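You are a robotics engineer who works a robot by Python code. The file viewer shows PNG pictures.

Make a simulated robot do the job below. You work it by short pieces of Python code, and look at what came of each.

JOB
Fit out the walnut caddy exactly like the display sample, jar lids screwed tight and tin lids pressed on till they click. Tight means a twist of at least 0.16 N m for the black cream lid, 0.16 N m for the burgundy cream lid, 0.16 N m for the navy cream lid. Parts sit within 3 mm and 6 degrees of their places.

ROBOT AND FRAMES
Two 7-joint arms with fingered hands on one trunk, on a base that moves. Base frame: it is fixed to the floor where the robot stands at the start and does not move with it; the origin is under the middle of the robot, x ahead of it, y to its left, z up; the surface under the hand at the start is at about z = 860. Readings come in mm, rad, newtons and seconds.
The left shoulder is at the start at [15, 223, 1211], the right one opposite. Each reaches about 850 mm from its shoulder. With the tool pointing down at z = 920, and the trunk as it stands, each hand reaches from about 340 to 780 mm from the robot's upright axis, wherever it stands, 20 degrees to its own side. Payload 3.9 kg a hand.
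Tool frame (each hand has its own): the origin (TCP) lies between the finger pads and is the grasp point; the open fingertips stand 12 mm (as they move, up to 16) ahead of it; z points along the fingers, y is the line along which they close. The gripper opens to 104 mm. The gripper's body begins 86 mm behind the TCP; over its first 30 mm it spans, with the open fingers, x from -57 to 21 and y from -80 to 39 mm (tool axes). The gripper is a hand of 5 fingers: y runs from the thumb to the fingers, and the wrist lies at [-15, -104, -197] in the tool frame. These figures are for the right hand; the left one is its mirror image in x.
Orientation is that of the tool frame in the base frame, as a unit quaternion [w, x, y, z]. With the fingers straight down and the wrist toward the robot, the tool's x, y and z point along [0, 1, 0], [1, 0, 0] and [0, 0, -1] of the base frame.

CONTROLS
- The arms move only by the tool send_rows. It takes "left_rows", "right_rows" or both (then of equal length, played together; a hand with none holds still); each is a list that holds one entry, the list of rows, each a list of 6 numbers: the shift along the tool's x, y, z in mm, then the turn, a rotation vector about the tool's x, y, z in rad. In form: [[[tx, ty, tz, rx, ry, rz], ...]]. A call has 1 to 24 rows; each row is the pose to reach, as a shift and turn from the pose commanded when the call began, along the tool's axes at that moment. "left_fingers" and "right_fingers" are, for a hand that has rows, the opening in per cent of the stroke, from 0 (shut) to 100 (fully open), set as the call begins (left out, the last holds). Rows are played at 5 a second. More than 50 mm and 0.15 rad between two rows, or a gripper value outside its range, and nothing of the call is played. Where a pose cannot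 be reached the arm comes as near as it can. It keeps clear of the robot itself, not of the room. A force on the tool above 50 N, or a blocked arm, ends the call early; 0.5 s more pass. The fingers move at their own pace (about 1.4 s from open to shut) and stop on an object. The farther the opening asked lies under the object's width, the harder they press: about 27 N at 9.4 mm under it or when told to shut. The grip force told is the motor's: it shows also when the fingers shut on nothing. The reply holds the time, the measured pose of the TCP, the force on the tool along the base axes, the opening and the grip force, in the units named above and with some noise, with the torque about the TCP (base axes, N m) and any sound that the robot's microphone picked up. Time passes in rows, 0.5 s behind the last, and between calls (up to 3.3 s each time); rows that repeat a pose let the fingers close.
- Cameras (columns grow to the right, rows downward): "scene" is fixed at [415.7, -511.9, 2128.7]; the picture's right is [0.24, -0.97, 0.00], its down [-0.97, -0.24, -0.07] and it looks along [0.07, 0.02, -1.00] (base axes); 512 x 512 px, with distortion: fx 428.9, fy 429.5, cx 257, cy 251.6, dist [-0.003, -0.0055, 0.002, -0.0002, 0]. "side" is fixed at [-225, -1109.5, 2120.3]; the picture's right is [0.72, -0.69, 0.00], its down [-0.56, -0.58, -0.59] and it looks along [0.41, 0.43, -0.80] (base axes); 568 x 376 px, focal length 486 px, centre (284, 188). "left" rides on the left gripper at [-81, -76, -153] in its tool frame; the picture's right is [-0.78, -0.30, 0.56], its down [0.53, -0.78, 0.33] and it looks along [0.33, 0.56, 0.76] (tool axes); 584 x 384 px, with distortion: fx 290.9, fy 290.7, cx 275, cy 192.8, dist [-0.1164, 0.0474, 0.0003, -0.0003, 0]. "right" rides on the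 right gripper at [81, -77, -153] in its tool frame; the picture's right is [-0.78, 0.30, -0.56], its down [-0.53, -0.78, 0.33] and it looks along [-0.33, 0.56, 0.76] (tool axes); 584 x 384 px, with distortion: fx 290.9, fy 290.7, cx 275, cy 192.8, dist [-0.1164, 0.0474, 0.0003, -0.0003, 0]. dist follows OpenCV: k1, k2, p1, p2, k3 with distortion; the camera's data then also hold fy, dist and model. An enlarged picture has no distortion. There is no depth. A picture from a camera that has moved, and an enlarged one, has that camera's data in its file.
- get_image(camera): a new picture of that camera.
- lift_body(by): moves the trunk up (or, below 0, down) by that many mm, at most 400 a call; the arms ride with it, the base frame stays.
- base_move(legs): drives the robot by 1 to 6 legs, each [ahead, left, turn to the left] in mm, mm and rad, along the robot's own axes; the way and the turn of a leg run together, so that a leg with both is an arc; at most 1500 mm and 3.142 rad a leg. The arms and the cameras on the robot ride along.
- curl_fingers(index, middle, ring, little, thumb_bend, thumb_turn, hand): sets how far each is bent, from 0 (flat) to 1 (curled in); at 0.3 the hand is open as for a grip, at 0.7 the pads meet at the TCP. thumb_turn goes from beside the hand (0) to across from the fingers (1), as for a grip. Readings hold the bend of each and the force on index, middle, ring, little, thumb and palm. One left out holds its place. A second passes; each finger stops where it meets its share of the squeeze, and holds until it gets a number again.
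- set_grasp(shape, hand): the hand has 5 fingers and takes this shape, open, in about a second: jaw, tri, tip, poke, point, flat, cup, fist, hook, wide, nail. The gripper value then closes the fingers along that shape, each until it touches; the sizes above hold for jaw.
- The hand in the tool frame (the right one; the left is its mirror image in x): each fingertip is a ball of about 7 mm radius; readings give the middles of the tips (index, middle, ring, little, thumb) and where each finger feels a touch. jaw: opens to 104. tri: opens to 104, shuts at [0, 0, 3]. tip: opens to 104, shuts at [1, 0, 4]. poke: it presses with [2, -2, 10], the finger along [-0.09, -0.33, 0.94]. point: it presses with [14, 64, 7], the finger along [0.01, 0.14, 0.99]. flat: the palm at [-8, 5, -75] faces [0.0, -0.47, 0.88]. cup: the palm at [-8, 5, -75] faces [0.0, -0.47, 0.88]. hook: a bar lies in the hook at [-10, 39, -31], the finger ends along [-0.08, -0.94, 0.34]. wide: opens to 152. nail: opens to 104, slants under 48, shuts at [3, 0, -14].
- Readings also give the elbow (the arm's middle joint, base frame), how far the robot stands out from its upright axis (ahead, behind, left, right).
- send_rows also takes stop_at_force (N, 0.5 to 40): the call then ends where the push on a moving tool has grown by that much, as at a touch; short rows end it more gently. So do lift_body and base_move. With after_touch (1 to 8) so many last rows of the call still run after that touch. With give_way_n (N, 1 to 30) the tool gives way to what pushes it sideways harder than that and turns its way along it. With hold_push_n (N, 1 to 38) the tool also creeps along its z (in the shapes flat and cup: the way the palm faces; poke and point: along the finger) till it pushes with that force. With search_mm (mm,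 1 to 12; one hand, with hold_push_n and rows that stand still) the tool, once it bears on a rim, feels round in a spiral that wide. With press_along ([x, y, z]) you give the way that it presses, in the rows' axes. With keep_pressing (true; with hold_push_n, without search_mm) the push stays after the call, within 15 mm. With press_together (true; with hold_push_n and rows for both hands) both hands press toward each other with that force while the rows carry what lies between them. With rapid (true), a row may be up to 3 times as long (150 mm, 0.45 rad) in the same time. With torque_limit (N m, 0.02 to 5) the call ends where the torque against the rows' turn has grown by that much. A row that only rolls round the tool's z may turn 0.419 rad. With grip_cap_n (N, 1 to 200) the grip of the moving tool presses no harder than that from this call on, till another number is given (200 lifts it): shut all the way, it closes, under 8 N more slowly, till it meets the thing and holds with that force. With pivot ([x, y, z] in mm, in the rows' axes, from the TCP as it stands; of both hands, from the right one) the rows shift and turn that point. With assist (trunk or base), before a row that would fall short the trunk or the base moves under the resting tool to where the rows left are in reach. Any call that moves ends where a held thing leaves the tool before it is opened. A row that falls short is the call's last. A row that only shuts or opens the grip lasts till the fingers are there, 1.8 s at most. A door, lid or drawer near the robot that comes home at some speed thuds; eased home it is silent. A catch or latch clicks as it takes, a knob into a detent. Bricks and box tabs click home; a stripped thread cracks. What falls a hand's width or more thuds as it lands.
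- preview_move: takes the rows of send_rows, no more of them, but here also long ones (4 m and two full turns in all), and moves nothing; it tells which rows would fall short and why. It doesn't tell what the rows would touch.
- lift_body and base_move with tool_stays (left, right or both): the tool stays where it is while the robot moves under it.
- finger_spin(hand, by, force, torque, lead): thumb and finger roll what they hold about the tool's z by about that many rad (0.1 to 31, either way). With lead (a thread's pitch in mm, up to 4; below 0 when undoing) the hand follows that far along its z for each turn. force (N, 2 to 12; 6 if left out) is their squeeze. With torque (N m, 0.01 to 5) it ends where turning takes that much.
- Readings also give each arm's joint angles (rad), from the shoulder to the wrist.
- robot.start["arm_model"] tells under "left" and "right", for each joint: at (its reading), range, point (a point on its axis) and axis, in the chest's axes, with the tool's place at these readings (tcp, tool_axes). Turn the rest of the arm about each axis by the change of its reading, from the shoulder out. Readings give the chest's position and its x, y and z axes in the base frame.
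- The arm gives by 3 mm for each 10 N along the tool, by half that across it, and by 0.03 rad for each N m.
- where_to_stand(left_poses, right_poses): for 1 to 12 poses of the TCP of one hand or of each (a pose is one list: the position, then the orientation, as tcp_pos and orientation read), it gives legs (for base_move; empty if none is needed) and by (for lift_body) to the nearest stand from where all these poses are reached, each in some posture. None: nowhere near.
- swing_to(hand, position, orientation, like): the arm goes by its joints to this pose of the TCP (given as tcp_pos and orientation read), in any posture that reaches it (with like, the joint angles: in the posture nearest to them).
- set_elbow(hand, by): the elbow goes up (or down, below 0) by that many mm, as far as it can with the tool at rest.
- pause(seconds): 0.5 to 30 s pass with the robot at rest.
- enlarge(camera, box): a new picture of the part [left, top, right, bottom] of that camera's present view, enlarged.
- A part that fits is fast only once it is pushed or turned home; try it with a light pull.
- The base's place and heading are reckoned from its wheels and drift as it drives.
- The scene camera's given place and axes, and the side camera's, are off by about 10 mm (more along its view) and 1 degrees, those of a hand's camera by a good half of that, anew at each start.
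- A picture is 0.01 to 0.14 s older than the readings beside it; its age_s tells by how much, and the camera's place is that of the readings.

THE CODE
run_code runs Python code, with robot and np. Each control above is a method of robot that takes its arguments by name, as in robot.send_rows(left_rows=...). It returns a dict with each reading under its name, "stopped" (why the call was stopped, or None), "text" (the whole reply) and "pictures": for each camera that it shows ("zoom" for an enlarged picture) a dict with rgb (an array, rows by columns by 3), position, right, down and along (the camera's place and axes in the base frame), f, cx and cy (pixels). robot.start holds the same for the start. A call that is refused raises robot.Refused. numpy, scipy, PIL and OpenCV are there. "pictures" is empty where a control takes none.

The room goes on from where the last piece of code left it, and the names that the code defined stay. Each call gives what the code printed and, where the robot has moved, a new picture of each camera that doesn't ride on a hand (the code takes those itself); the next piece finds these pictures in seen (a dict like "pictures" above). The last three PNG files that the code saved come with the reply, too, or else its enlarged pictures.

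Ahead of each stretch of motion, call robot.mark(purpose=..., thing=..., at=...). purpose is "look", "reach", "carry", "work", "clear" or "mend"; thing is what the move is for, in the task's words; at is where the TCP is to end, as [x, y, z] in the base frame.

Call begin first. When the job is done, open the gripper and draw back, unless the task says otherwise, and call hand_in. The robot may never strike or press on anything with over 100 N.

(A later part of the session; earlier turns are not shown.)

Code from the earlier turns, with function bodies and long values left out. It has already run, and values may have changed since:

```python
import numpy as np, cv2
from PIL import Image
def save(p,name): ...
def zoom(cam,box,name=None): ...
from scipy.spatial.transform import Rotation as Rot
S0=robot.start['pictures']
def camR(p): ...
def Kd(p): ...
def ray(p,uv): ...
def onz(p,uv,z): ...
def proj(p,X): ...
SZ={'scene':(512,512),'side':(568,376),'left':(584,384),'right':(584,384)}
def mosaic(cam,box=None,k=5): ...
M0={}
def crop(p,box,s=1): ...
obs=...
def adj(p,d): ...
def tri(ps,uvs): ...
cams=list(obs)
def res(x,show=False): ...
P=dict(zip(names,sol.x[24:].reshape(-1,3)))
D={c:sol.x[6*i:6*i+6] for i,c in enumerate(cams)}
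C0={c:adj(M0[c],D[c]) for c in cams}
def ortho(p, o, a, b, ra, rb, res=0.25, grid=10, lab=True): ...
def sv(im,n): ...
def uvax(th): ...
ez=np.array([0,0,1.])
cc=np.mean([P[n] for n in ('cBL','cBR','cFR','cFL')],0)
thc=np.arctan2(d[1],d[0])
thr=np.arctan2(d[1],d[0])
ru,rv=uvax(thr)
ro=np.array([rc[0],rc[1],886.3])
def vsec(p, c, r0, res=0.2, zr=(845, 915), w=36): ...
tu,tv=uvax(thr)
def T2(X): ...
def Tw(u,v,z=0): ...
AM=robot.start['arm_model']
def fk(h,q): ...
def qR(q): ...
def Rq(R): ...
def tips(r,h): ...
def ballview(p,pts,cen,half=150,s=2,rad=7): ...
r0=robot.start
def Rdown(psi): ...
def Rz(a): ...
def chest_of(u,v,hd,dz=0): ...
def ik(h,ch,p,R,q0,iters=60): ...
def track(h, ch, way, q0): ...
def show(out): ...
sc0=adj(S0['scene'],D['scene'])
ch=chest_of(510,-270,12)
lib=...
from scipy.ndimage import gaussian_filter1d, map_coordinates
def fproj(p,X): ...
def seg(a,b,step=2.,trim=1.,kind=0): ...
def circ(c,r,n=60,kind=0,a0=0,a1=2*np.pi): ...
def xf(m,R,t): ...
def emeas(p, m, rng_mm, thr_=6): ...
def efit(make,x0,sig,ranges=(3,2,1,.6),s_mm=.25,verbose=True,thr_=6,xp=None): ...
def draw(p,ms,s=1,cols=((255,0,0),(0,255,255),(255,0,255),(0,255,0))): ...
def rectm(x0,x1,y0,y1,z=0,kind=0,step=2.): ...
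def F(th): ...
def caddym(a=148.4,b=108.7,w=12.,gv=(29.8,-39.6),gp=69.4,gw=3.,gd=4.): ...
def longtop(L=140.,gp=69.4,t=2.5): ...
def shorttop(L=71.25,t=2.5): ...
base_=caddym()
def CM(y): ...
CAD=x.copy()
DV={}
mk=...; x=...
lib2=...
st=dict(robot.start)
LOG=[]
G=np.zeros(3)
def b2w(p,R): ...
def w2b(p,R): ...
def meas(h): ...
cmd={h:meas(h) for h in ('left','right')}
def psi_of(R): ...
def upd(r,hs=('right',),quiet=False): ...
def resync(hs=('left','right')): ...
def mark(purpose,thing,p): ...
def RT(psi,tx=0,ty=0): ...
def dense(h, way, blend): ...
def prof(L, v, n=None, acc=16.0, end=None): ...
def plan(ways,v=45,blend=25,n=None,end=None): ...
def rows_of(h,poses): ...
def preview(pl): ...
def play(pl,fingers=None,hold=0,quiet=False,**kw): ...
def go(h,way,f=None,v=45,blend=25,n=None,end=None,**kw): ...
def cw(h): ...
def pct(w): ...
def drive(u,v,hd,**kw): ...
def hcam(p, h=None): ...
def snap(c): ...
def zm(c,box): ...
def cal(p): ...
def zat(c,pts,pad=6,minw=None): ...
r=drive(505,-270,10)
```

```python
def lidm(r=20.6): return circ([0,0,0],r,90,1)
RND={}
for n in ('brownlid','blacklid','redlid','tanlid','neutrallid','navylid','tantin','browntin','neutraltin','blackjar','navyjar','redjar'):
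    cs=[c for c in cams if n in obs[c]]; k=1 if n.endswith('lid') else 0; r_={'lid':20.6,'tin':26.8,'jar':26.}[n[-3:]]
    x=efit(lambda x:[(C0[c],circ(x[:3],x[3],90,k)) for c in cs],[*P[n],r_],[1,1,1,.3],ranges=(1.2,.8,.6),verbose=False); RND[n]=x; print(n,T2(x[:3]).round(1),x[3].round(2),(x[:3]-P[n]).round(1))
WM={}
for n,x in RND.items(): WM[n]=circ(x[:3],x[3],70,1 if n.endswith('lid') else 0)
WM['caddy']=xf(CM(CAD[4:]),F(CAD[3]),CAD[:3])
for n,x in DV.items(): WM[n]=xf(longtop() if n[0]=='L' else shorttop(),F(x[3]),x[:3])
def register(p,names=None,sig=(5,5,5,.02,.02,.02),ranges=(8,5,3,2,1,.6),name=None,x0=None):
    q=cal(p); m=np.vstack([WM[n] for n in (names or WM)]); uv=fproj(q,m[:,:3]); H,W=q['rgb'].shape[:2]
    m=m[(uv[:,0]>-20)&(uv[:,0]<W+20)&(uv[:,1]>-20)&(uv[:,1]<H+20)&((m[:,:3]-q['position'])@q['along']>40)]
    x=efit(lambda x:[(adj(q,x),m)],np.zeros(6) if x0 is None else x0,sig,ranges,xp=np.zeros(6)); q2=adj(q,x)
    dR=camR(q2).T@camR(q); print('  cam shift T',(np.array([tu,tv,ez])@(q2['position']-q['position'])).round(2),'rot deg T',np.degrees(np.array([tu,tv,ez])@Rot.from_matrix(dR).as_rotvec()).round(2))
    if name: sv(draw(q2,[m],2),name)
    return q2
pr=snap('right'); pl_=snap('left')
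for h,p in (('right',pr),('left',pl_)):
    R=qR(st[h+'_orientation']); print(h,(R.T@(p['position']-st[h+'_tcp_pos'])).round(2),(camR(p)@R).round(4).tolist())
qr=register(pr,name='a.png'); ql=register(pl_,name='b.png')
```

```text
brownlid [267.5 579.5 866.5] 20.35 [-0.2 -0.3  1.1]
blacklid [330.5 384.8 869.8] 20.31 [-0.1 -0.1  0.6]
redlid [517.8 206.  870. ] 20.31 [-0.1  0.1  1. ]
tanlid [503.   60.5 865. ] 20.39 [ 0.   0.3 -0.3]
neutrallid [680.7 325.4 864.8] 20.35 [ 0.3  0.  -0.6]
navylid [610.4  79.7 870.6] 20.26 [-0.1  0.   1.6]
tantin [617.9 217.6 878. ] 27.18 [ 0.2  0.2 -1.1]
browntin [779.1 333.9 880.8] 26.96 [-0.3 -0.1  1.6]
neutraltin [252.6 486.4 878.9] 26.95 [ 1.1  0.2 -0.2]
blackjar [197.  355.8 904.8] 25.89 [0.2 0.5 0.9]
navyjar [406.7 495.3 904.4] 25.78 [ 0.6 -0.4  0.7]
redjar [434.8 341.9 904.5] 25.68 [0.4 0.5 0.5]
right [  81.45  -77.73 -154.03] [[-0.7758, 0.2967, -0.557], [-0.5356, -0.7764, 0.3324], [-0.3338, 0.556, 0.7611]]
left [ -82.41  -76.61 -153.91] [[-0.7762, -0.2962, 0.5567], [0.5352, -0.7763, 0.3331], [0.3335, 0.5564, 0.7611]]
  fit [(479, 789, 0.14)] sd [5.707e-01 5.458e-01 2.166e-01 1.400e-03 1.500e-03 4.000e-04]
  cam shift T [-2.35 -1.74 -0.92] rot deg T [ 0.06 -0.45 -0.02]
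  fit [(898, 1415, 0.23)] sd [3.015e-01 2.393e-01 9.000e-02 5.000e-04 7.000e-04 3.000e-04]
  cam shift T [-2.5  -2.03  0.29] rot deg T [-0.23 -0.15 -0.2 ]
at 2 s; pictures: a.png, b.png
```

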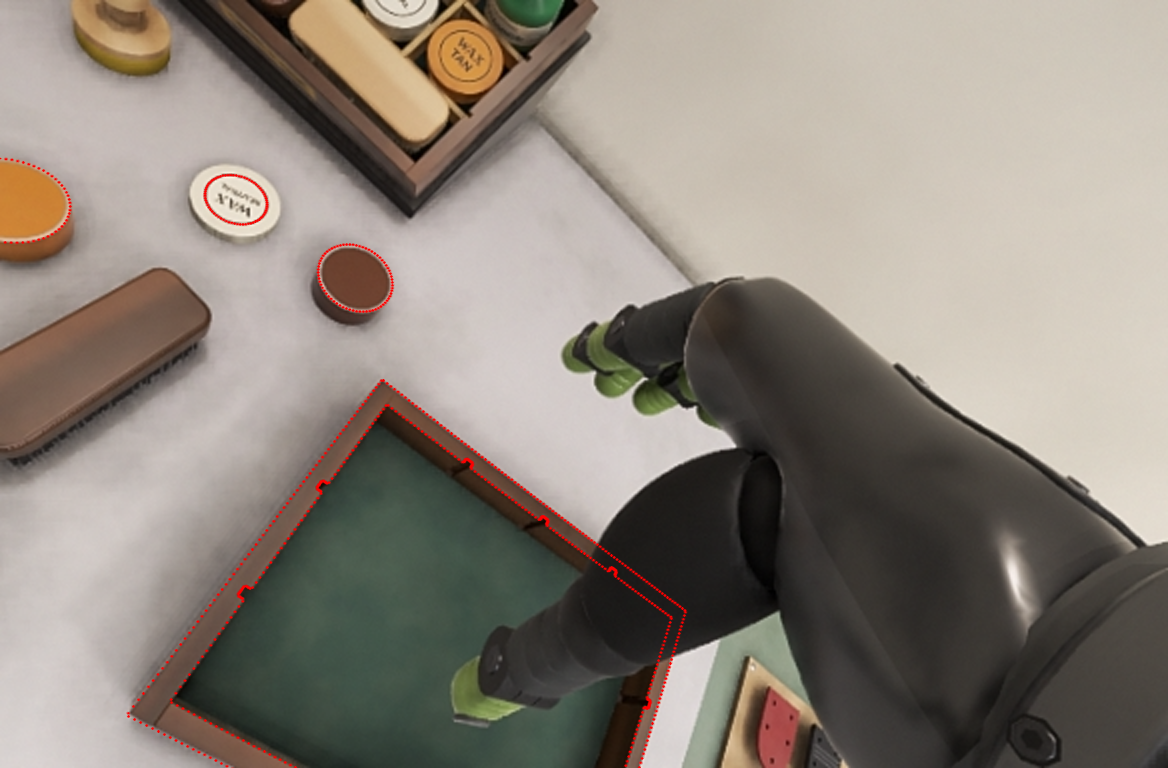

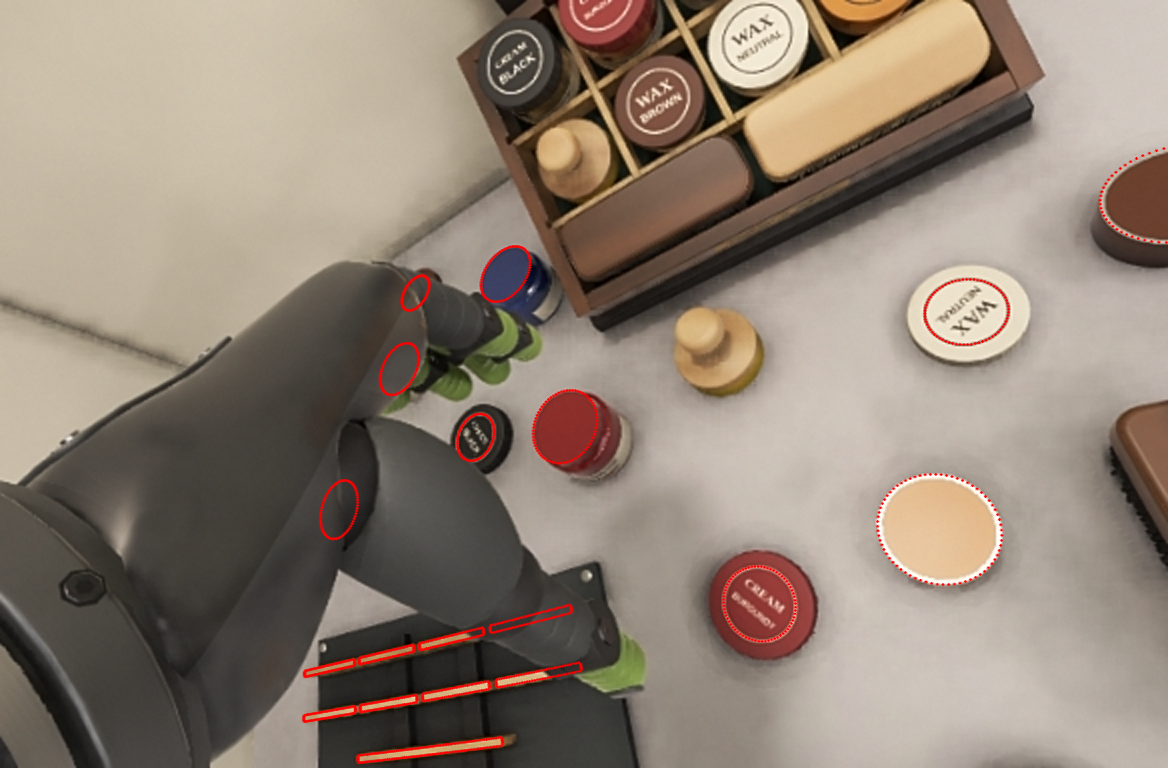

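```python
CALS=[]
def addcal(p,q2,stance):
    h=p['cam']; CALS.append(dict(h=h,stance=stance,tcp=meas(h),rep=(np.array(p['position'],float),camR(p).T),reg=(q2['position'].copy(),camR(q2).T)))
STANCE=1
addcal(pr,qr,1); addcal(pl_,ql,1)
for h in ('left','right'): CALS.append(dict(h=h,stance=0,tcp=(np.array(r0[h+'_tcp_pos']),qR(r0[h+'_orientation'])),rep=(M0[h]['position'],camR(M0[h]).T),reg=(C0[h]['position'],camR(C0[h]).T)))
G[:2]=(-2.0*tu-2.2*tv)[:2]
r=upd(robot.set_grasp(shape='tri',hand='right')); print(st['right_fingertips'],st['right_bend'])
GU=20.  # grip offset along the long divider
gL1=DV['L1'][:3]+GU*tu
pl=plan({'right':[(Tw(640,250,1040),RT(5)),(Tw(330,235,975),RT(0)),(gL1+[0,0,32],RT(-0.1))],
         'left':[(Tw(300,300,1075),RT(10)),(Tw(80,330,1075),RT(10))]},blend=50)
preview(pl)
p=snap('right'); Image.fromarray(p['rgb']).resize((1168,768),Image.LANCZOS).save('a.png')
t_=tips(st,'right'); save(zat('side',t_,12),'b.png')
```

```text
t=3.2 stopped: None 
  right T [ 895.9  181.3 1096.4] psi 9.85 tilt [-0.15  0.17] F [0.1, 0.2, -0.5] Tq [-0.02, -0.01, 0.03] w 102.2 grip 0.0 [0.0, 0.0, 0.0, 0.0, 0.1, 0.0]
[[7.7, 57.3, 2.2], [-9.2, 57.8, 4.7], [-25.5, -7.9, -50.7], [-35.6, -8.6, -55.9], [0.0, -59.7, 2.2]] [0.31, 0.3, 0.92, 0.92, 0.3, 0.97]
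preview 18 rows: every row is in reach
left fingertips at the last pose, as now bent (base frame): [[870.0, -39.0, 1074.0], [873.0, -22.0, 1072.0], [877.0, -6.0, 1076.0], [876.0, 10.0, 1095.0], [755.0, -15.0, 1074.0]]
right fingertips at the last pose, as now bent (base frame): [[707.0, -197.0, 917.0], [702.0, -213.0, 916.0], [634.0, -207.0, 970.0], [629.0, -217.0, 976.0], [593.0, -166.0, 917.0]]
at 3 s; pictures: scene, side, a.png, b.png
```

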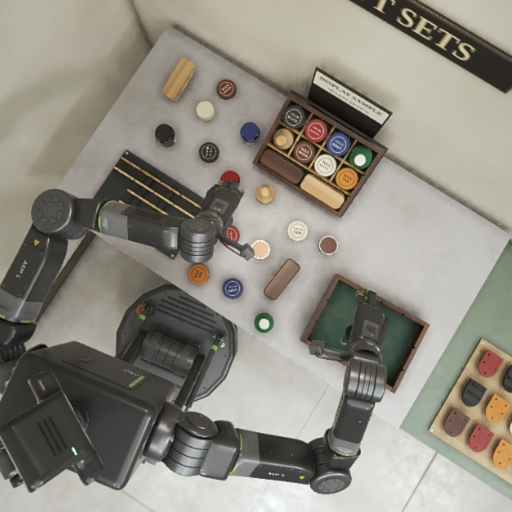

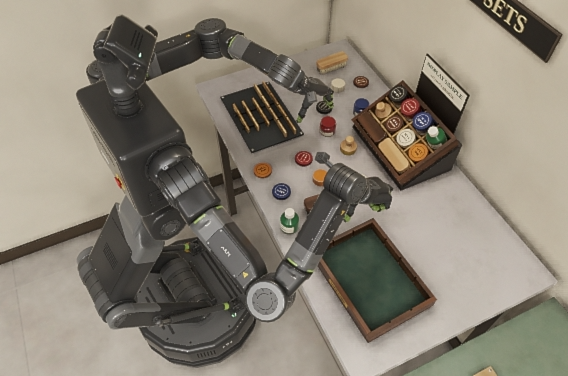

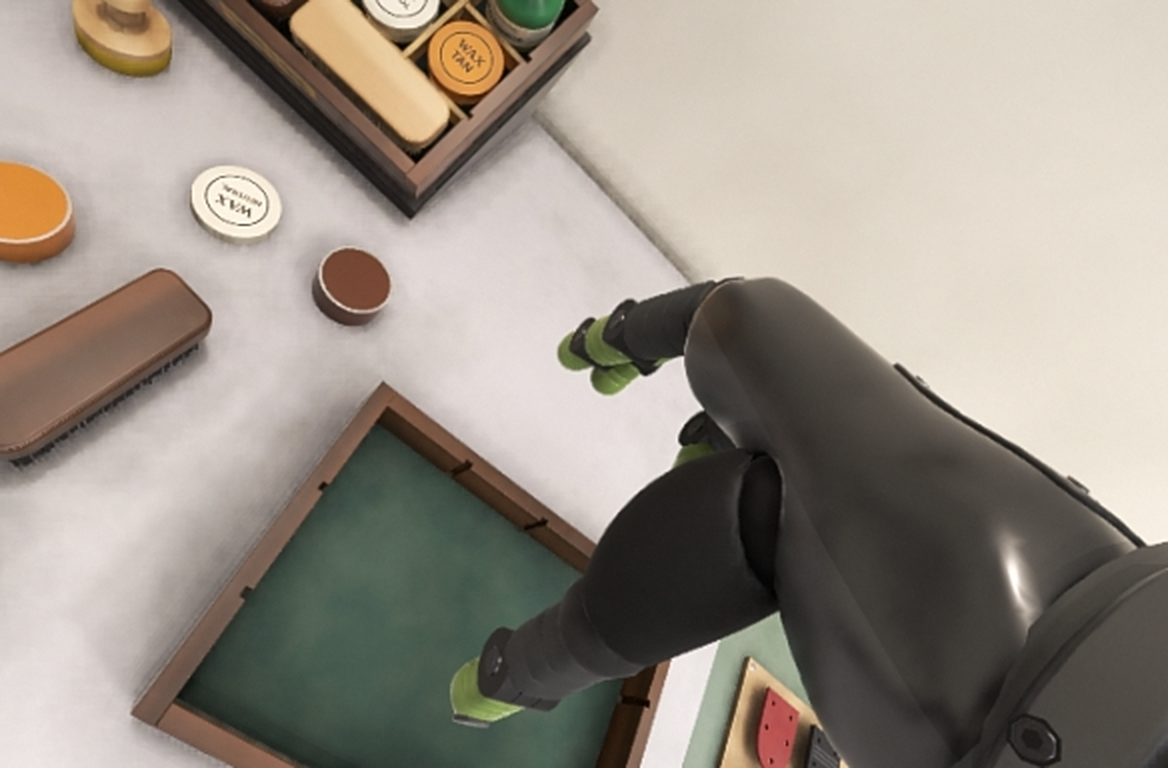

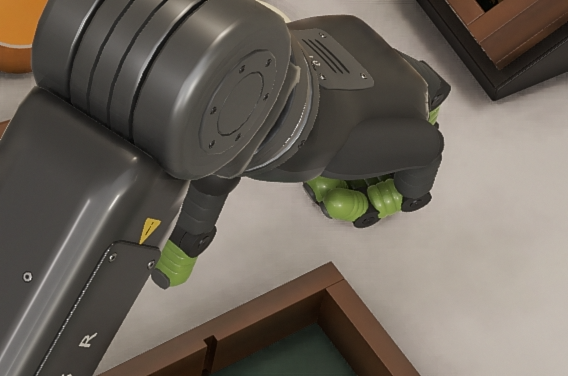

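```python
mark('reach','long divider',gL1+[0,0,-3])
r=play(pl,{'right':21})
print(st['right_fingertips'],st['right_joint angles'],T2(st['right_elbow']),T2(st['left_elbow']),st['chest position'])
print('cmd',T2(cw('right')[0]))
pr=snap('right'); qr=register(pr,name='a.png'); addcal(pr,qr,1)
save(zat('scene',[gL1+[0,0,30]],50),'b.png')
```

```text
t=8.2 stopped: None ["left joints allow a turn about the tool's z of: [0.175, -1.396]", "right joints allow a turn about the tool's z of: [0.524, -2.094]"]
  right T [286.  227.3 919.2] psi -0.03 tilt [ 0.2  -0.28] F [-0.1, 0.4, -0.4] Tq [0.01, 0.01, 0.0] w 21.1 grip 0.0 [0.1, 0.0, 0.0, 0.0, 0.1, 0.0]
  left T [  77.4  329.  1076.4] psi 10.02 tilt [-0.07  0.09] F [0.4, -0.4, -0.4] Tq [0.02, 0.0, -0.01] w 103.5 grip 0.1 [0.0, 0.0, 0.0, 0.0, 0.0, 0.0]
[[9.1, 18.2, 3.5], [-9.5, 18.7, 3.6], [-25.4, -7.2, -55.2], [-35.5, -9.1, -61.8], [-0.6, -19.8, 3.3]] [1.29, -0.141, -1.464, 1.166, 0.593, -1.522, 1.475] [ 601.80261858   70.06127031 1116.8       ] [  47.57931349  -69.13689095 1208.7       ] [81.7, -220.9, 1212.1]
cmd [285.14429753 228.91328122 918.01339619]
  fit [(785, 1475, 0.09)] sd [0.1741 0.1382 0.0953 0.0005 0.0006 0.0004]
  cam shift T [-2.61  2.81 -0.37] rot deg T [ 0.09 -0.13  0.01]
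at 8 s; pictures: scene, side, a.png, b.png
```

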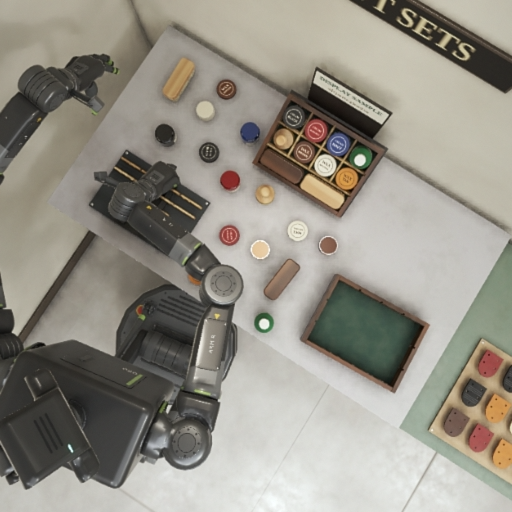

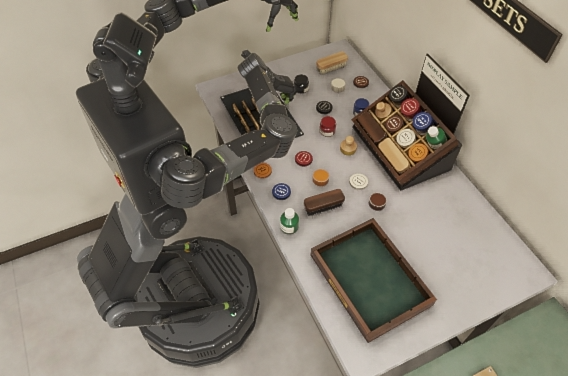

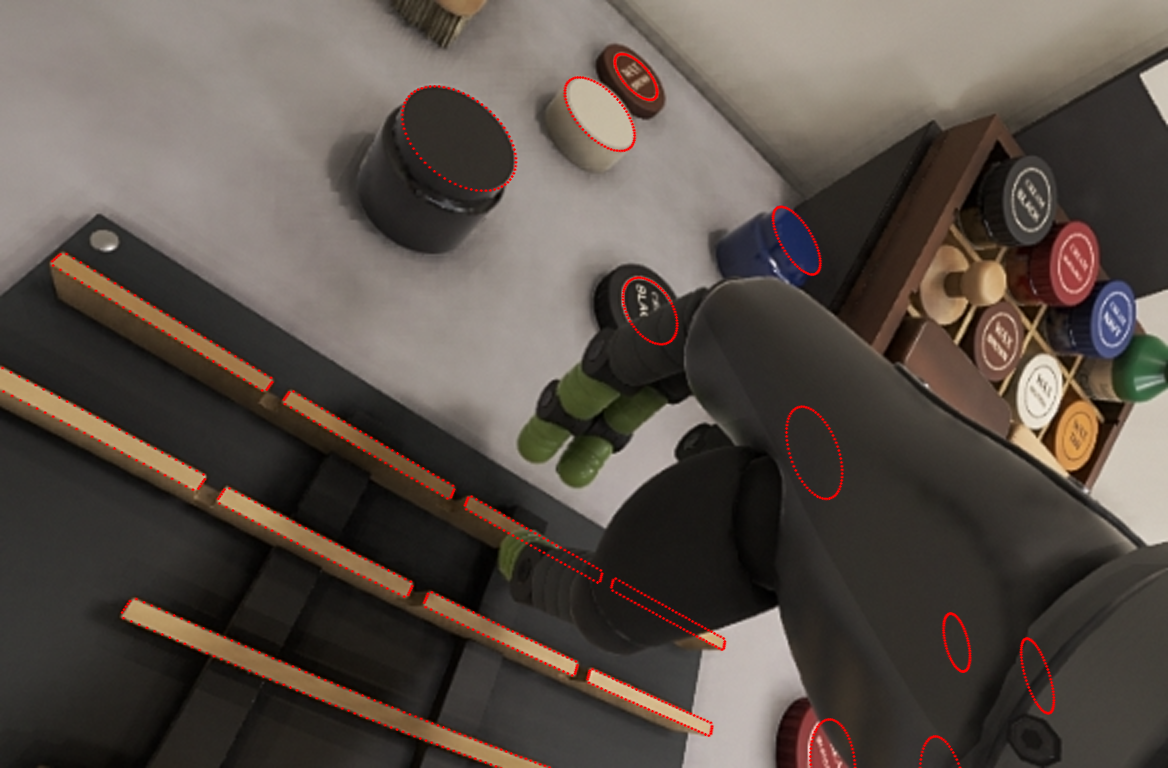

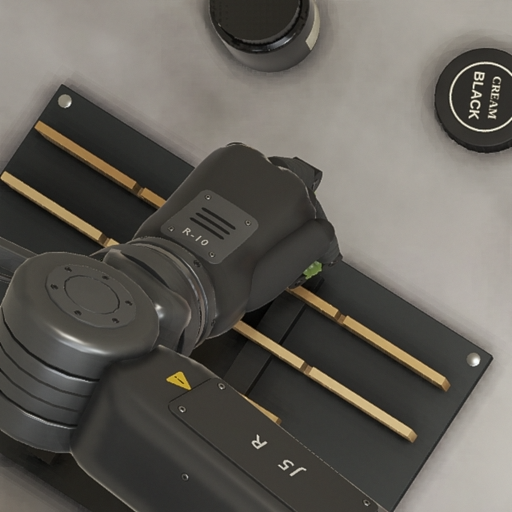

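```python
def orth(R): U,_,Vt=np.linalg.svd(R); return U@Vt
def nominal(h):
    cs=[c for c in CALS if c['h']==h]
    t=np.array([c['tcp'][1].T@(c['rep'][0]-c['tcp'][0]) for c in cs]); R=orth(sum(c['tcp'][1].T@c['rep'][1] for c in cs)); return t,R
for h in ('left','right'): print(h,nominal(h)[0].round(1),nominal(h)[1].T.round(4))
NOM={'right':(np.array([81,-76.6,-153.3]),orth(np.array([[-0.7763,0.2960,-0.5565],[-0.5345,-0.7770,0.3326],[-0.3337,0.5558,0.7614]])).T)}
Sx=np.diag([-1,1,1.]); NOM['left']=(Sx@NOM['right'][0],Sx@NOM['right'][1]@np.diag([-1,1,1.]))
def mount(h):
    t,R=NOM[h]; q=adj(dict(position=t,right=R[:,0],down=R[:,1],along=R[:,2]),D[h]); return q['position'],camR(q).T
def toolcam(p):
    # the picture with its camera posed in the tool frame
    t,R=mount(p['cam']); q=dict(p); q['position']=t; q['right'],q['down'],q['along']=R.T; return q
def tool_from(q,h):
    t,R=mount(h); Rt=camR(q).T@R.T; return q['position']-Rt@t,Rt
def pp(n,p,R): print(n,'T',T2(p).round(2),'psi %.2f'%psi_of(R),'tilt(u,v)',np.degrees([R[:,2]@tu,R[:,2]@tv]).round(2))
pp('actual',*tool_from(qr,'right')); pp('meas',*b2w(*meas('right'))); pp('cmd',*cw('right'))
for c in CALS:
    t,R=mount(c['h']); Rt=c['reg'][1]@R.T; pt=c['reg'][0]-Rt@t; print(c['h'],c['stance'],T2(pt).round(0),'actual-reported',(np.array([tu,tv,ez])@(pt-c['tcp'][0])).round(1),np.degrees(np.array([tu,tv,ez])@Rot.from_matrix(Rt@c['tcp'][1].T).as_rotvec()).round(2))
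zt=zm('right',[225,195,375,305]); q=toolcam(zt); ft=np.array(st['right_fingertips'])
im=q['rgb'].copy()
def balls(im,q,pts,rad=7):
    for X in pts:
        v=X-q['position']; v/=np.linalg.norm(v); a=np.cross(v,[.3,.2,.9]); a/=np.linalg.norm(a); b=np.cross(v,a); t=np.linspace(0,2*np.pi,40)[:,None]
        cv2.polylines(im,[np.round(fproj(q,X+rad*(np.cos(t)*a+np.sin(t)*b))*16).astype(np.int32)],True,(255,0,0),1,cv2.LINE_AA,4)
    return im
sv(cv2.resize(balls(im,q,ft[[0,1,4]]),None,fx=2,fy=2,interpolation=cv2.INTER_CUBIC),'a.png')
```

```text
left [[ -82.4  -76.6 -153.9]
 [ -80.4  -76.  -153.3]] [[-0.7763 -0.2961  0.5565]
 [ 0.5345 -0.7771  0.3321]
 [ 0.3342  0.5553  0.7616]]
right [[  81.5  -77.7 -154. ]
 [  82.1  -74.8 -154. ]
 [  84.6  -76.2 -152.6]] [[-0.7766  0.2955 -0.5564]
 [-0.534  -0.7773  0.3325]
 [-0.3343  0.5553  0.7615]]
actual T [280.32 230.56 918.37] psi -0.12 tilt(u,v) [0.36 0.33]
meas T [285.96 227.34 919.2 ] psi -0.03 tilt(u,v) [0.2  0.28]
cmd T [285.14 228.91 918.01] psi -0.10 tilt(u,v) [0. 0.]
right 1 [ 898.  181. 1096.] actual-reported [-1.3 -2.7  0.5] [ 0.07 -0.49  0.04]
left 1 [ 514.  238. 1063.] actual-reported [-0.5 -1.9  0.5] [-0.19 -0.13 -0.24]
left 0 [ 251.   64. 1064.] actual-reported [-0.8  0.  -0.1] [-0.09 -0.    0.06]
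right 0 [ 640.   67. 1097.] actual-reported [-1.6  1.2  0.6] [-0.01  0.06 -0.08]
right 1 [280. 231. 918.] actual-reported [-7.6  1.  -0.8] [ 0.05 -0.16 -0.09]
at 8 s; pictures: a.png
```

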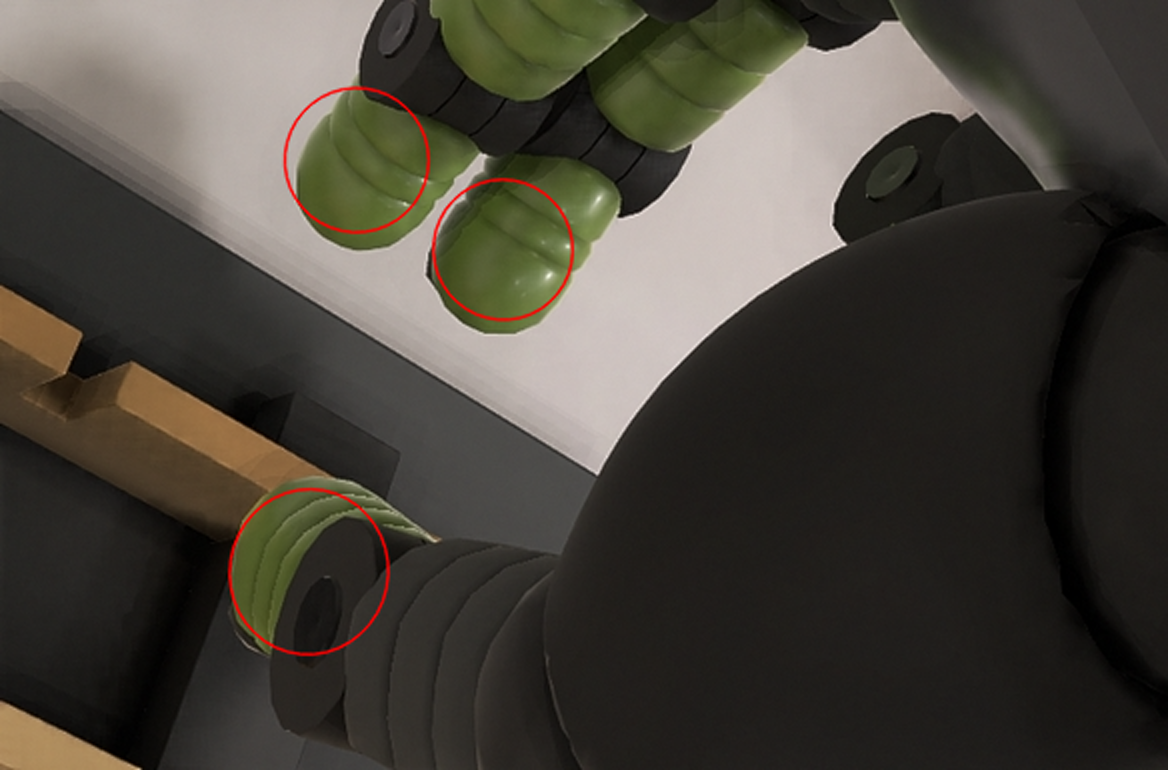

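```python
def fix(h='right',names=None,name=None,p=None,ranges=(8,5,3,2,1,.6)):
    p=p or snap(h); q=register(p,names,name=name,ranges=ranges); addcal(p,q,STANCE); a=tool_from(q,h); pp('actual',*a); pp('cmd   ',*cw(h)); cmd[h]=w2b(*a); return a
cmd['right']=w2b(*tool_from(qr,'right'))
GU=21.
g=DV['L1'][:3]+GU*tu; g[2]=883
mark('reach','long divider',g)
go('right',[(g+[0,0,18],RT(-0.15)),(g,RT(-0.15))],f=14,v=14,blend=6)
print(st['right_fingertips'])
a=fix(name='a.png',ranges=(4,2,1,.6))
```

```text
t=9.5 stopped: None ["right joints allow a turn about the tool's z of: [0.524, -2.094]"]
  right T [290.  223.5 886.9] psi -0.12 tilt [0.03 0.16] F [-0.1, 0.4, 3.8] Tq [-0.03, 0.03, -0.01] w 15.0 grip 0.0 [0.0, 1.6, 0.1, 0.0, 3.1, 0.1]
[[9.8, 15.0, 3.2], [-9.1, 12.8, 3.0], [-25.9, -7.1, -55.8], [-36.2, -7.6, -62.9], [0.3, -12.5, 2.0]]
  fit [(714, 1422, 0.15)] sd [0.1436 0.096  0.1025 0.0004 0.0005 0.0004]
  cam shift T [-3.4   4.98 -0.07] rot deg T [-0.22 -0.37  0.  ]
actual T [285.58 227.65 885.95] psi -0.18 tilt(u,v) [ 0.17 -0.24]
cmd    T [286.14 228.91 883.  ] psi -0.15 tilt(u,v) [0. 0.]
at 10 s; pictures: scene, side, a.png
```

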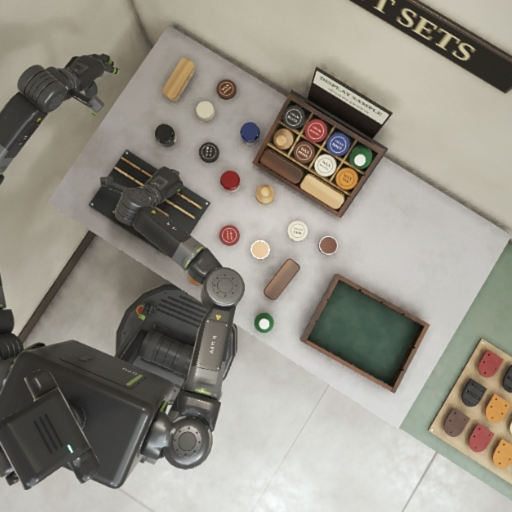

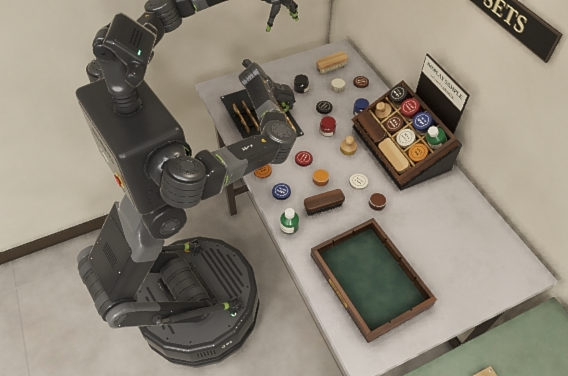

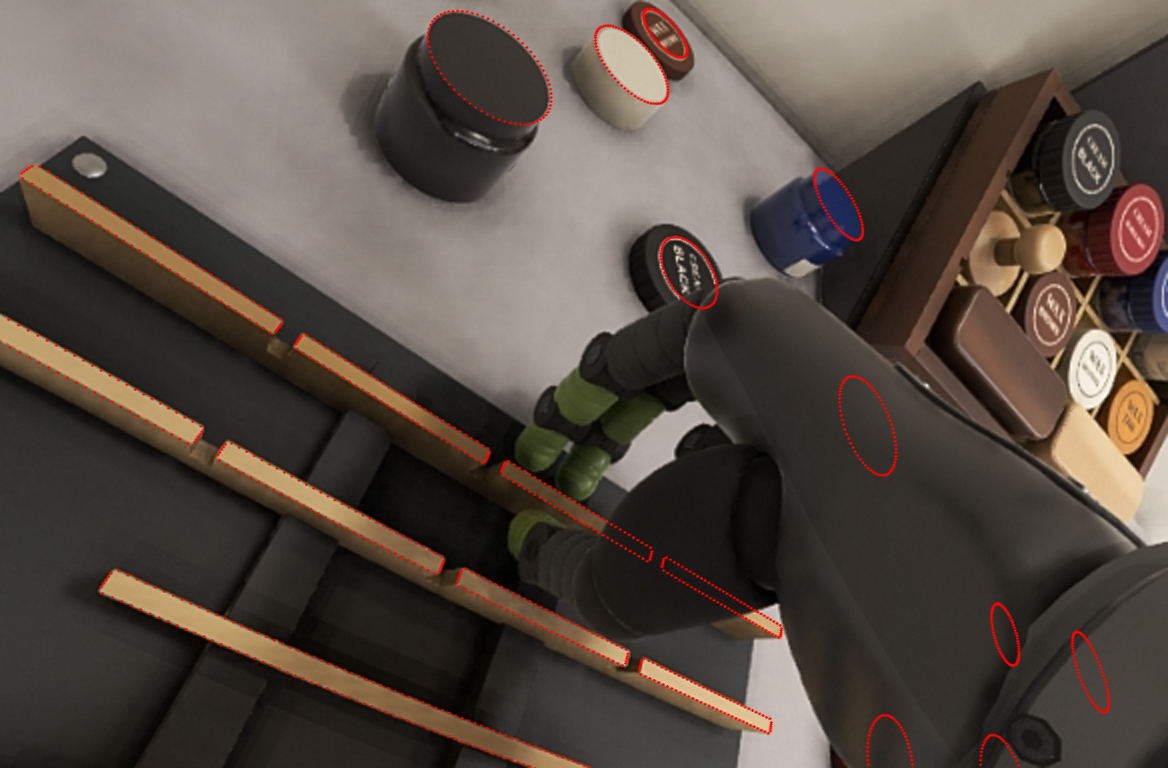

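```python
print(st['text'])
zt=zm('right',[215,195,365,320]); sv(cv2.resize(zt['rgb'],None,fx=2,fy=2,interpolation=cv2.INTER_CUBIC),'a.png')
save(zat('side',[g],20),'b.png')
pl_=snap('left'); Image.fromarray(pl_['rgb']).resize((1168,768),Image.LANCZOS).save('c.png')
```

```text
time: 9.5
left_tcp_pos: [813.5, -23.3, 1076.6]
left_orientation: [-0.001, 0.76, 0.65, 0.0]
left_force: [0.1, 0.2, 0.2]
left_ft_torque: [0.0, -0.01, -0.01]
left_gripper_width: 103.5
left_finger_force: 0.1
left_shape: jaw
left_bend: [0.3, 0.3, 0.3, 0.3, 0.3, 0.97]
left_finger forces: [0.0, 0.0, 0.0, 0.0, 0.0, 0.0]
left_fingertips: [[-5.5, 58.2, 2.3], [10.8, 59.1, 4.0], [27.7, 59.8, -0.4], [43.0, 57.2, -19.0], [0.2, -59.4, 2.2]]
left_joint angles: [1.557, 0.681, -1.271, 1.077, -1.969, 1.203, -2.751]
left_elbow: [445.4, 136.6, 1208.7]
right_tcp_pos: [645.0, -190.3, 886.9]
right_orientation: [-0.001, 0.814, 0.58, 0.001]
right_force: [-0.1, 0.4, 3.8]
right_ft_torque: [-0.03, 0.03, -0.01]
right_gripper_width: 15.0
right_finger_force: 0.0
right_shape: tri
right_bend: [0.64, 0.66, 0.95, 0.96, 0.65, 1.0]
right_finger forces: [0.0, 1.6, 0.1, 0.0, 3.1, 0.1]
right_fingertips: [[9.8, 15.0, 3.2], [-9.1, 12.8, 3.0], [-25.9, -7.1, -55.8], [-36.2, -7.6, -62.9], [0.3, -12.5, 2.0]]
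right_touch: [-, [-12.8, 11.3, 10.7], -, -, [-4.9, -14.2, 11.0]]
right_joint angles: [1.232, -0.126, -1.487, 1.161, 0.552, -1.477, 1.496]
right_elbow: [391.6, -437.6, 1099.4]
right joints allow a turn about the tool's z of: [0.524, -2.094]
trunk travel left (down, up): [-325.0, 66.0]
robot x, y, heading: [103.1, -225.6, -0.158]
stands out: [746.0, 351.0, 487.0, 282.0]
chest position: [81.2, -220.8, 1212.2]
chest axes: [[0.9877, -0.155, -0.0188], [0.155, 0.9879, -0.0018], [0.0188, -0.0011, 0.9998]]
at 10 s; pictures: a.png, b.png, c.png
```

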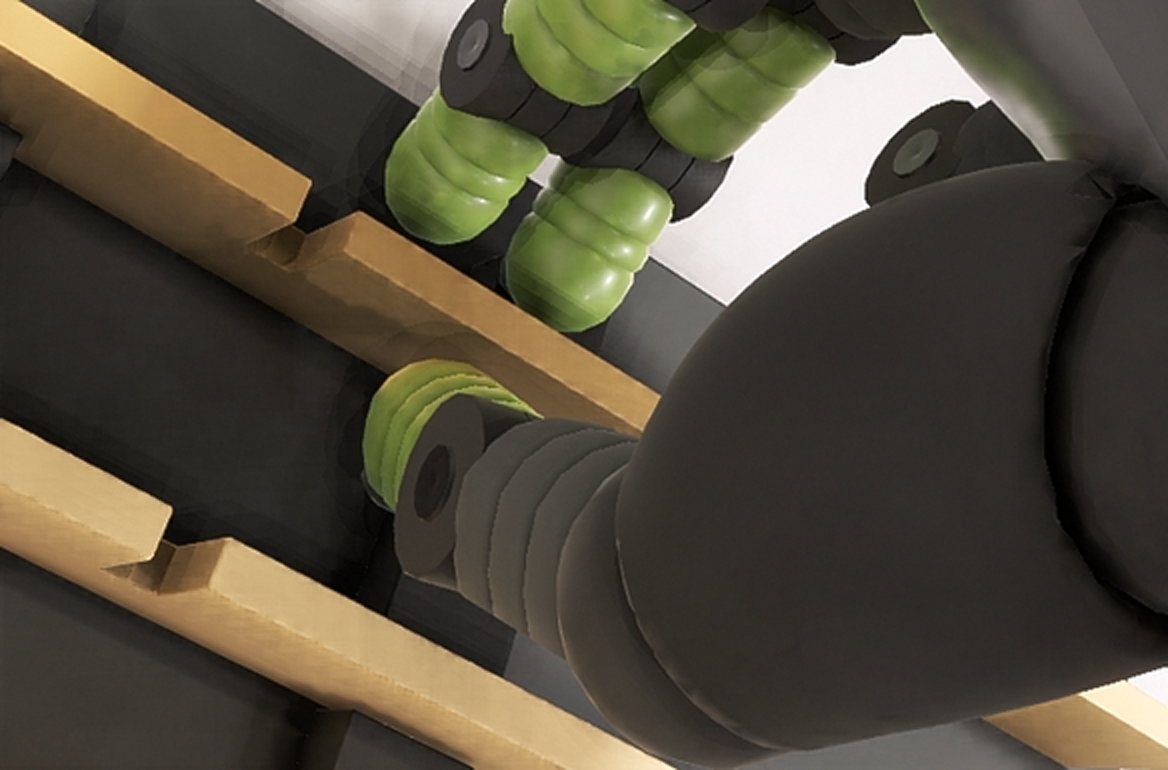

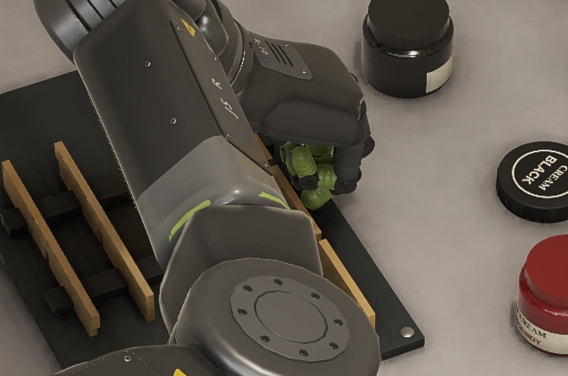

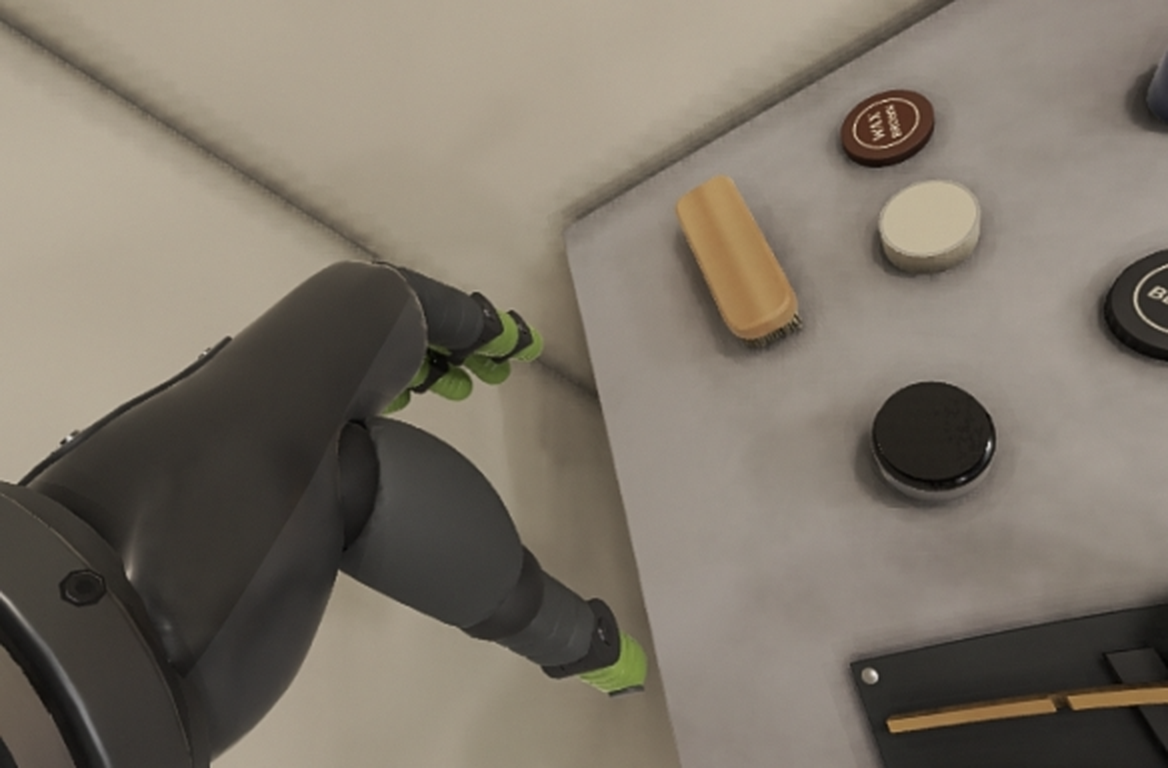

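```python
def shift_mount(h,dt):
    # move the camera's assumed place in the tool frame by dt
    t,R=mount(h); D[h]=D[h].copy(); D[h][:3]+=R.T@np.array(dt,float)
rayv=np.array([-81,76.6,153.3]); rayv/=np.linalg.norm(rayv)
shift_mount('right',-6*rayv); print(mount('right')[0])
R_=RT(-0.15); cmd['right']=w2b(Tw(286.14-.3,228.91-.7,883.0)+R_@(6*rayv),R_); pp('cmd',*cw('right'))
g=Tw(288.3,229.3,883.2)
mark('reach','long divider',g)
go('right',[(g,R_)],n=1,f=0,hold=4)
print(st['right_fingertips'],st.get('right_touch'))
a=fix(ranges=(6,4,2,1,.6),name='a.png')
for n in ('L1',): print('divider in tool frame',a[1].T@(DV[n][:3]-a[0]))
```

```text
[  80.95619056  -75.32424098 -156.91213703]
cmd T [288.41 230.63 878.15] psi -0.15 tilt(u,v) [0. 0.]
t=11.1 stopped: None ["right joints allow a turn about the tool's z of: [0.524, -2.094]"]
  right T [292.4 222.8 888.6] psi -0.19 tilt [0.03 0.16] F [2.0, -0.6, 0.2] Tq [-0.02, 0.0, -0.05] w 0.1 grip 26.7 [16.1, 12.0, 0.0, 0.0, 26.3, 0.1]
[[10.1, 7.6, 4.1], [-7.2, 7.3, 3.3], [-25.2, -7.1, -62.0], [-36.4, -7.5, -67.6], [1.4, -7.1, 2.4]] [[11.2, 3.5, 3.8], [-6.9, 3.3, 2.7], None, None, [2.4, -2.3, 2.3]]
  fit [(788, 1473, 0.11)] sd [0.1338 0.098  0.0954 0.0003 0.0004 0.0003]
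  cam shift T [-1.05  6.4  -5.85] rot deg T [ 0.04 -0.27  0.07]
actual T [289.08 229.12 882.93] psi -0.08 tilt(u,v) [0.13 0.06]
cmd    T [288.3 229.3 883.2] psi -0.15 tilt(u,v) [0. 0.]
divider in tool frame [23.93118409 -0.23299765 -3.14245349]
at 11 s; pictures: scene, side, a.png
```

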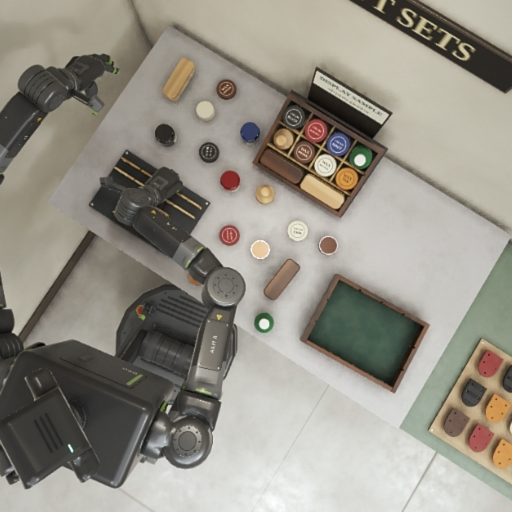

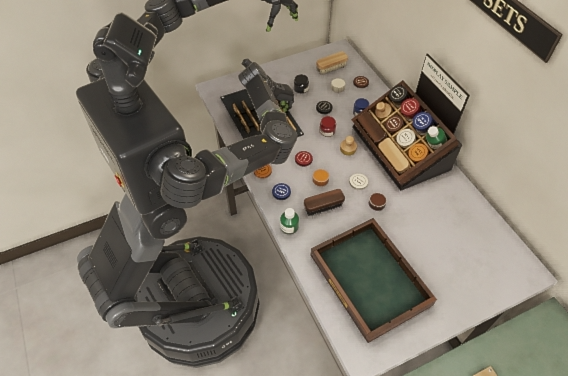

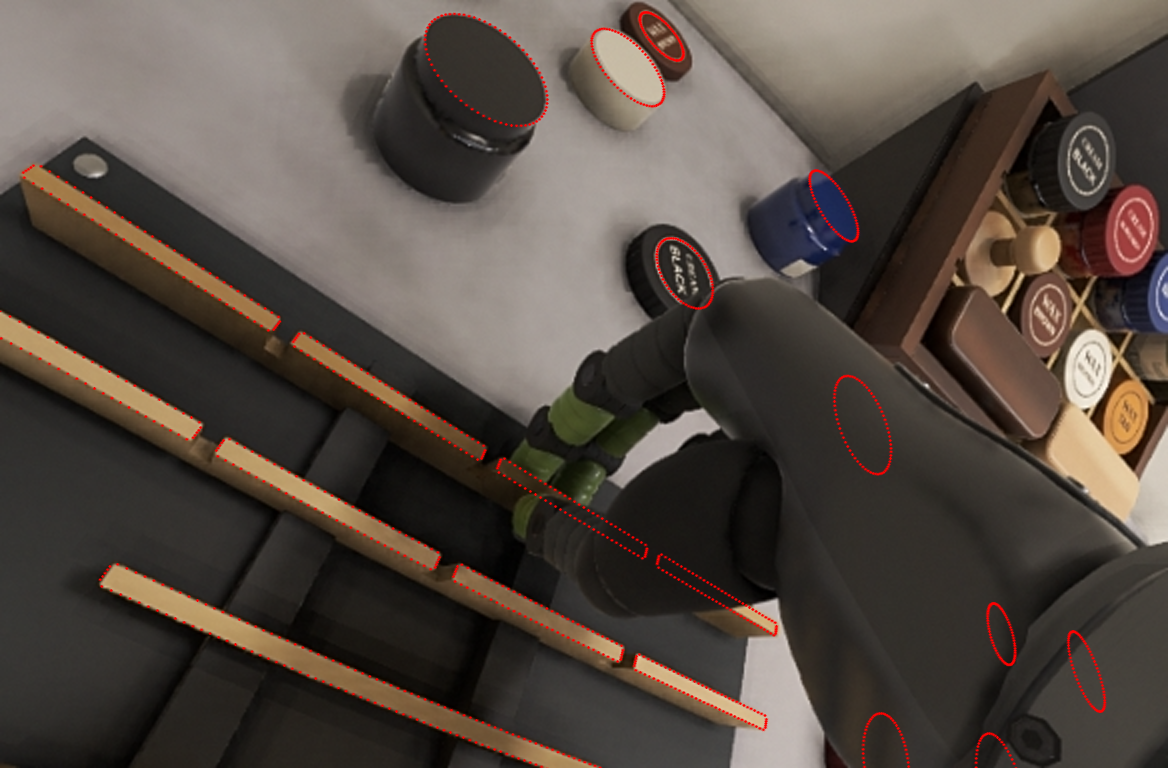

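```python
cws={h:cw(h) for h in cmd}
G=np.r_[G,-5.]
def b2w(p,R): Q=Rz(G[2]); return Q@np.array(p,float)+[G[0],G[1],G[3]],Q@R
def w2b(p,R): Q=Rz(G[2]); return Q.T@(np.array(p,float)-[G[0],G[1],G[3]]),Q.T@R
cmd['right']=w2b(*cws['right'])
def Cw(u,v,z=0): return CAD[:3]+F(CAD[3])@np.array([u,v,z],float)
def C2(X): return F(CAD[3]).T@(np.array(X)-CAD[:3])
psc=np.degrees(CAD[3]-thr); print(psc)
inh=np.array([23.9,.3,-3.1])
Rp=RT(psc); hov=Cw(0,29.8,22+10)-Rp@inh
p0=cw('right')[0]
pl=plan({'right':[(p0+[0,0,30],R_),(p0+[0,0,62]+40*tu,R_),(hov+[0,0,22]-60*tu,Rp),(hov,Rp)]},blend=14,v=42)
preview(pl)
mark('carry','long divider',Cw(0,29.8,-9)-Rp@inh)
r=play(pl); print(st['right_joint angles'],T2(st['right_elbow']),st.get('right_touch'))
del WM['L1']
a=fix(name='a.png')
save(zat('scene',[Cw(-150,30,0),Cw(150,30,20)],8),'b.png'); save(zat('side',[Cw(-150,30,0),Cw(150,30,20)],8),'c.png')
```

```text
3.3002319281557093
preview 22 rows: every row is in reach
right fingertips at the last pose, as now bent (base frame): [[397.0, -863.0, 927.0], [392.0, -881.0, 927.0], [374.0, -895.0, 992.0], [371.0, -905.0, 998.0], [381.0, -868.0, 929.0]]
t=16.6 stopped: None ["right joints allow a turn about the tool's z of: [3.142, -2.443]"]
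  right T [1019.4  200.7  924.2] psi 3.41 tilt [-0.09  0.5 ] F [0.1, 0.6, 0.9] Tq [-0.03, 0.01, -0.03] w 0.7 grip 27.2 [13.1, 12.6, 0.0, 0.0, 25.0, 0.0]
[1.119, 1.721, -1.428, 1.634, 1.606, -0.6, 0.035] [1045.7383506  -189.41089743 1222.        ] [[6.9, 4.4, 2.7], [-7.6, 1.7, 2.5], None, None, [-0.1, -2.1, 2.0]]
  fit [(144, 485, 0.03)] sd [1.9813e+00 1.8600e+00 4.0590e-01 6.4000e-03 6.9000e-03 1.8000e-03]
  cam shift T [ 1.11  1.69 -1.97] rot deg T [0.04 0.17 0.17]
actual T [1017.34  203.38  922.81] psi 3.75 tilt(u,v) [-0.55 -0.14]
cmd    T [1017.31  206.45  929.61] psi 3.30 tilt(u,v) [0. 0.]
at 17 s; pictures: scene, side, a.png, b.png, c.png
```

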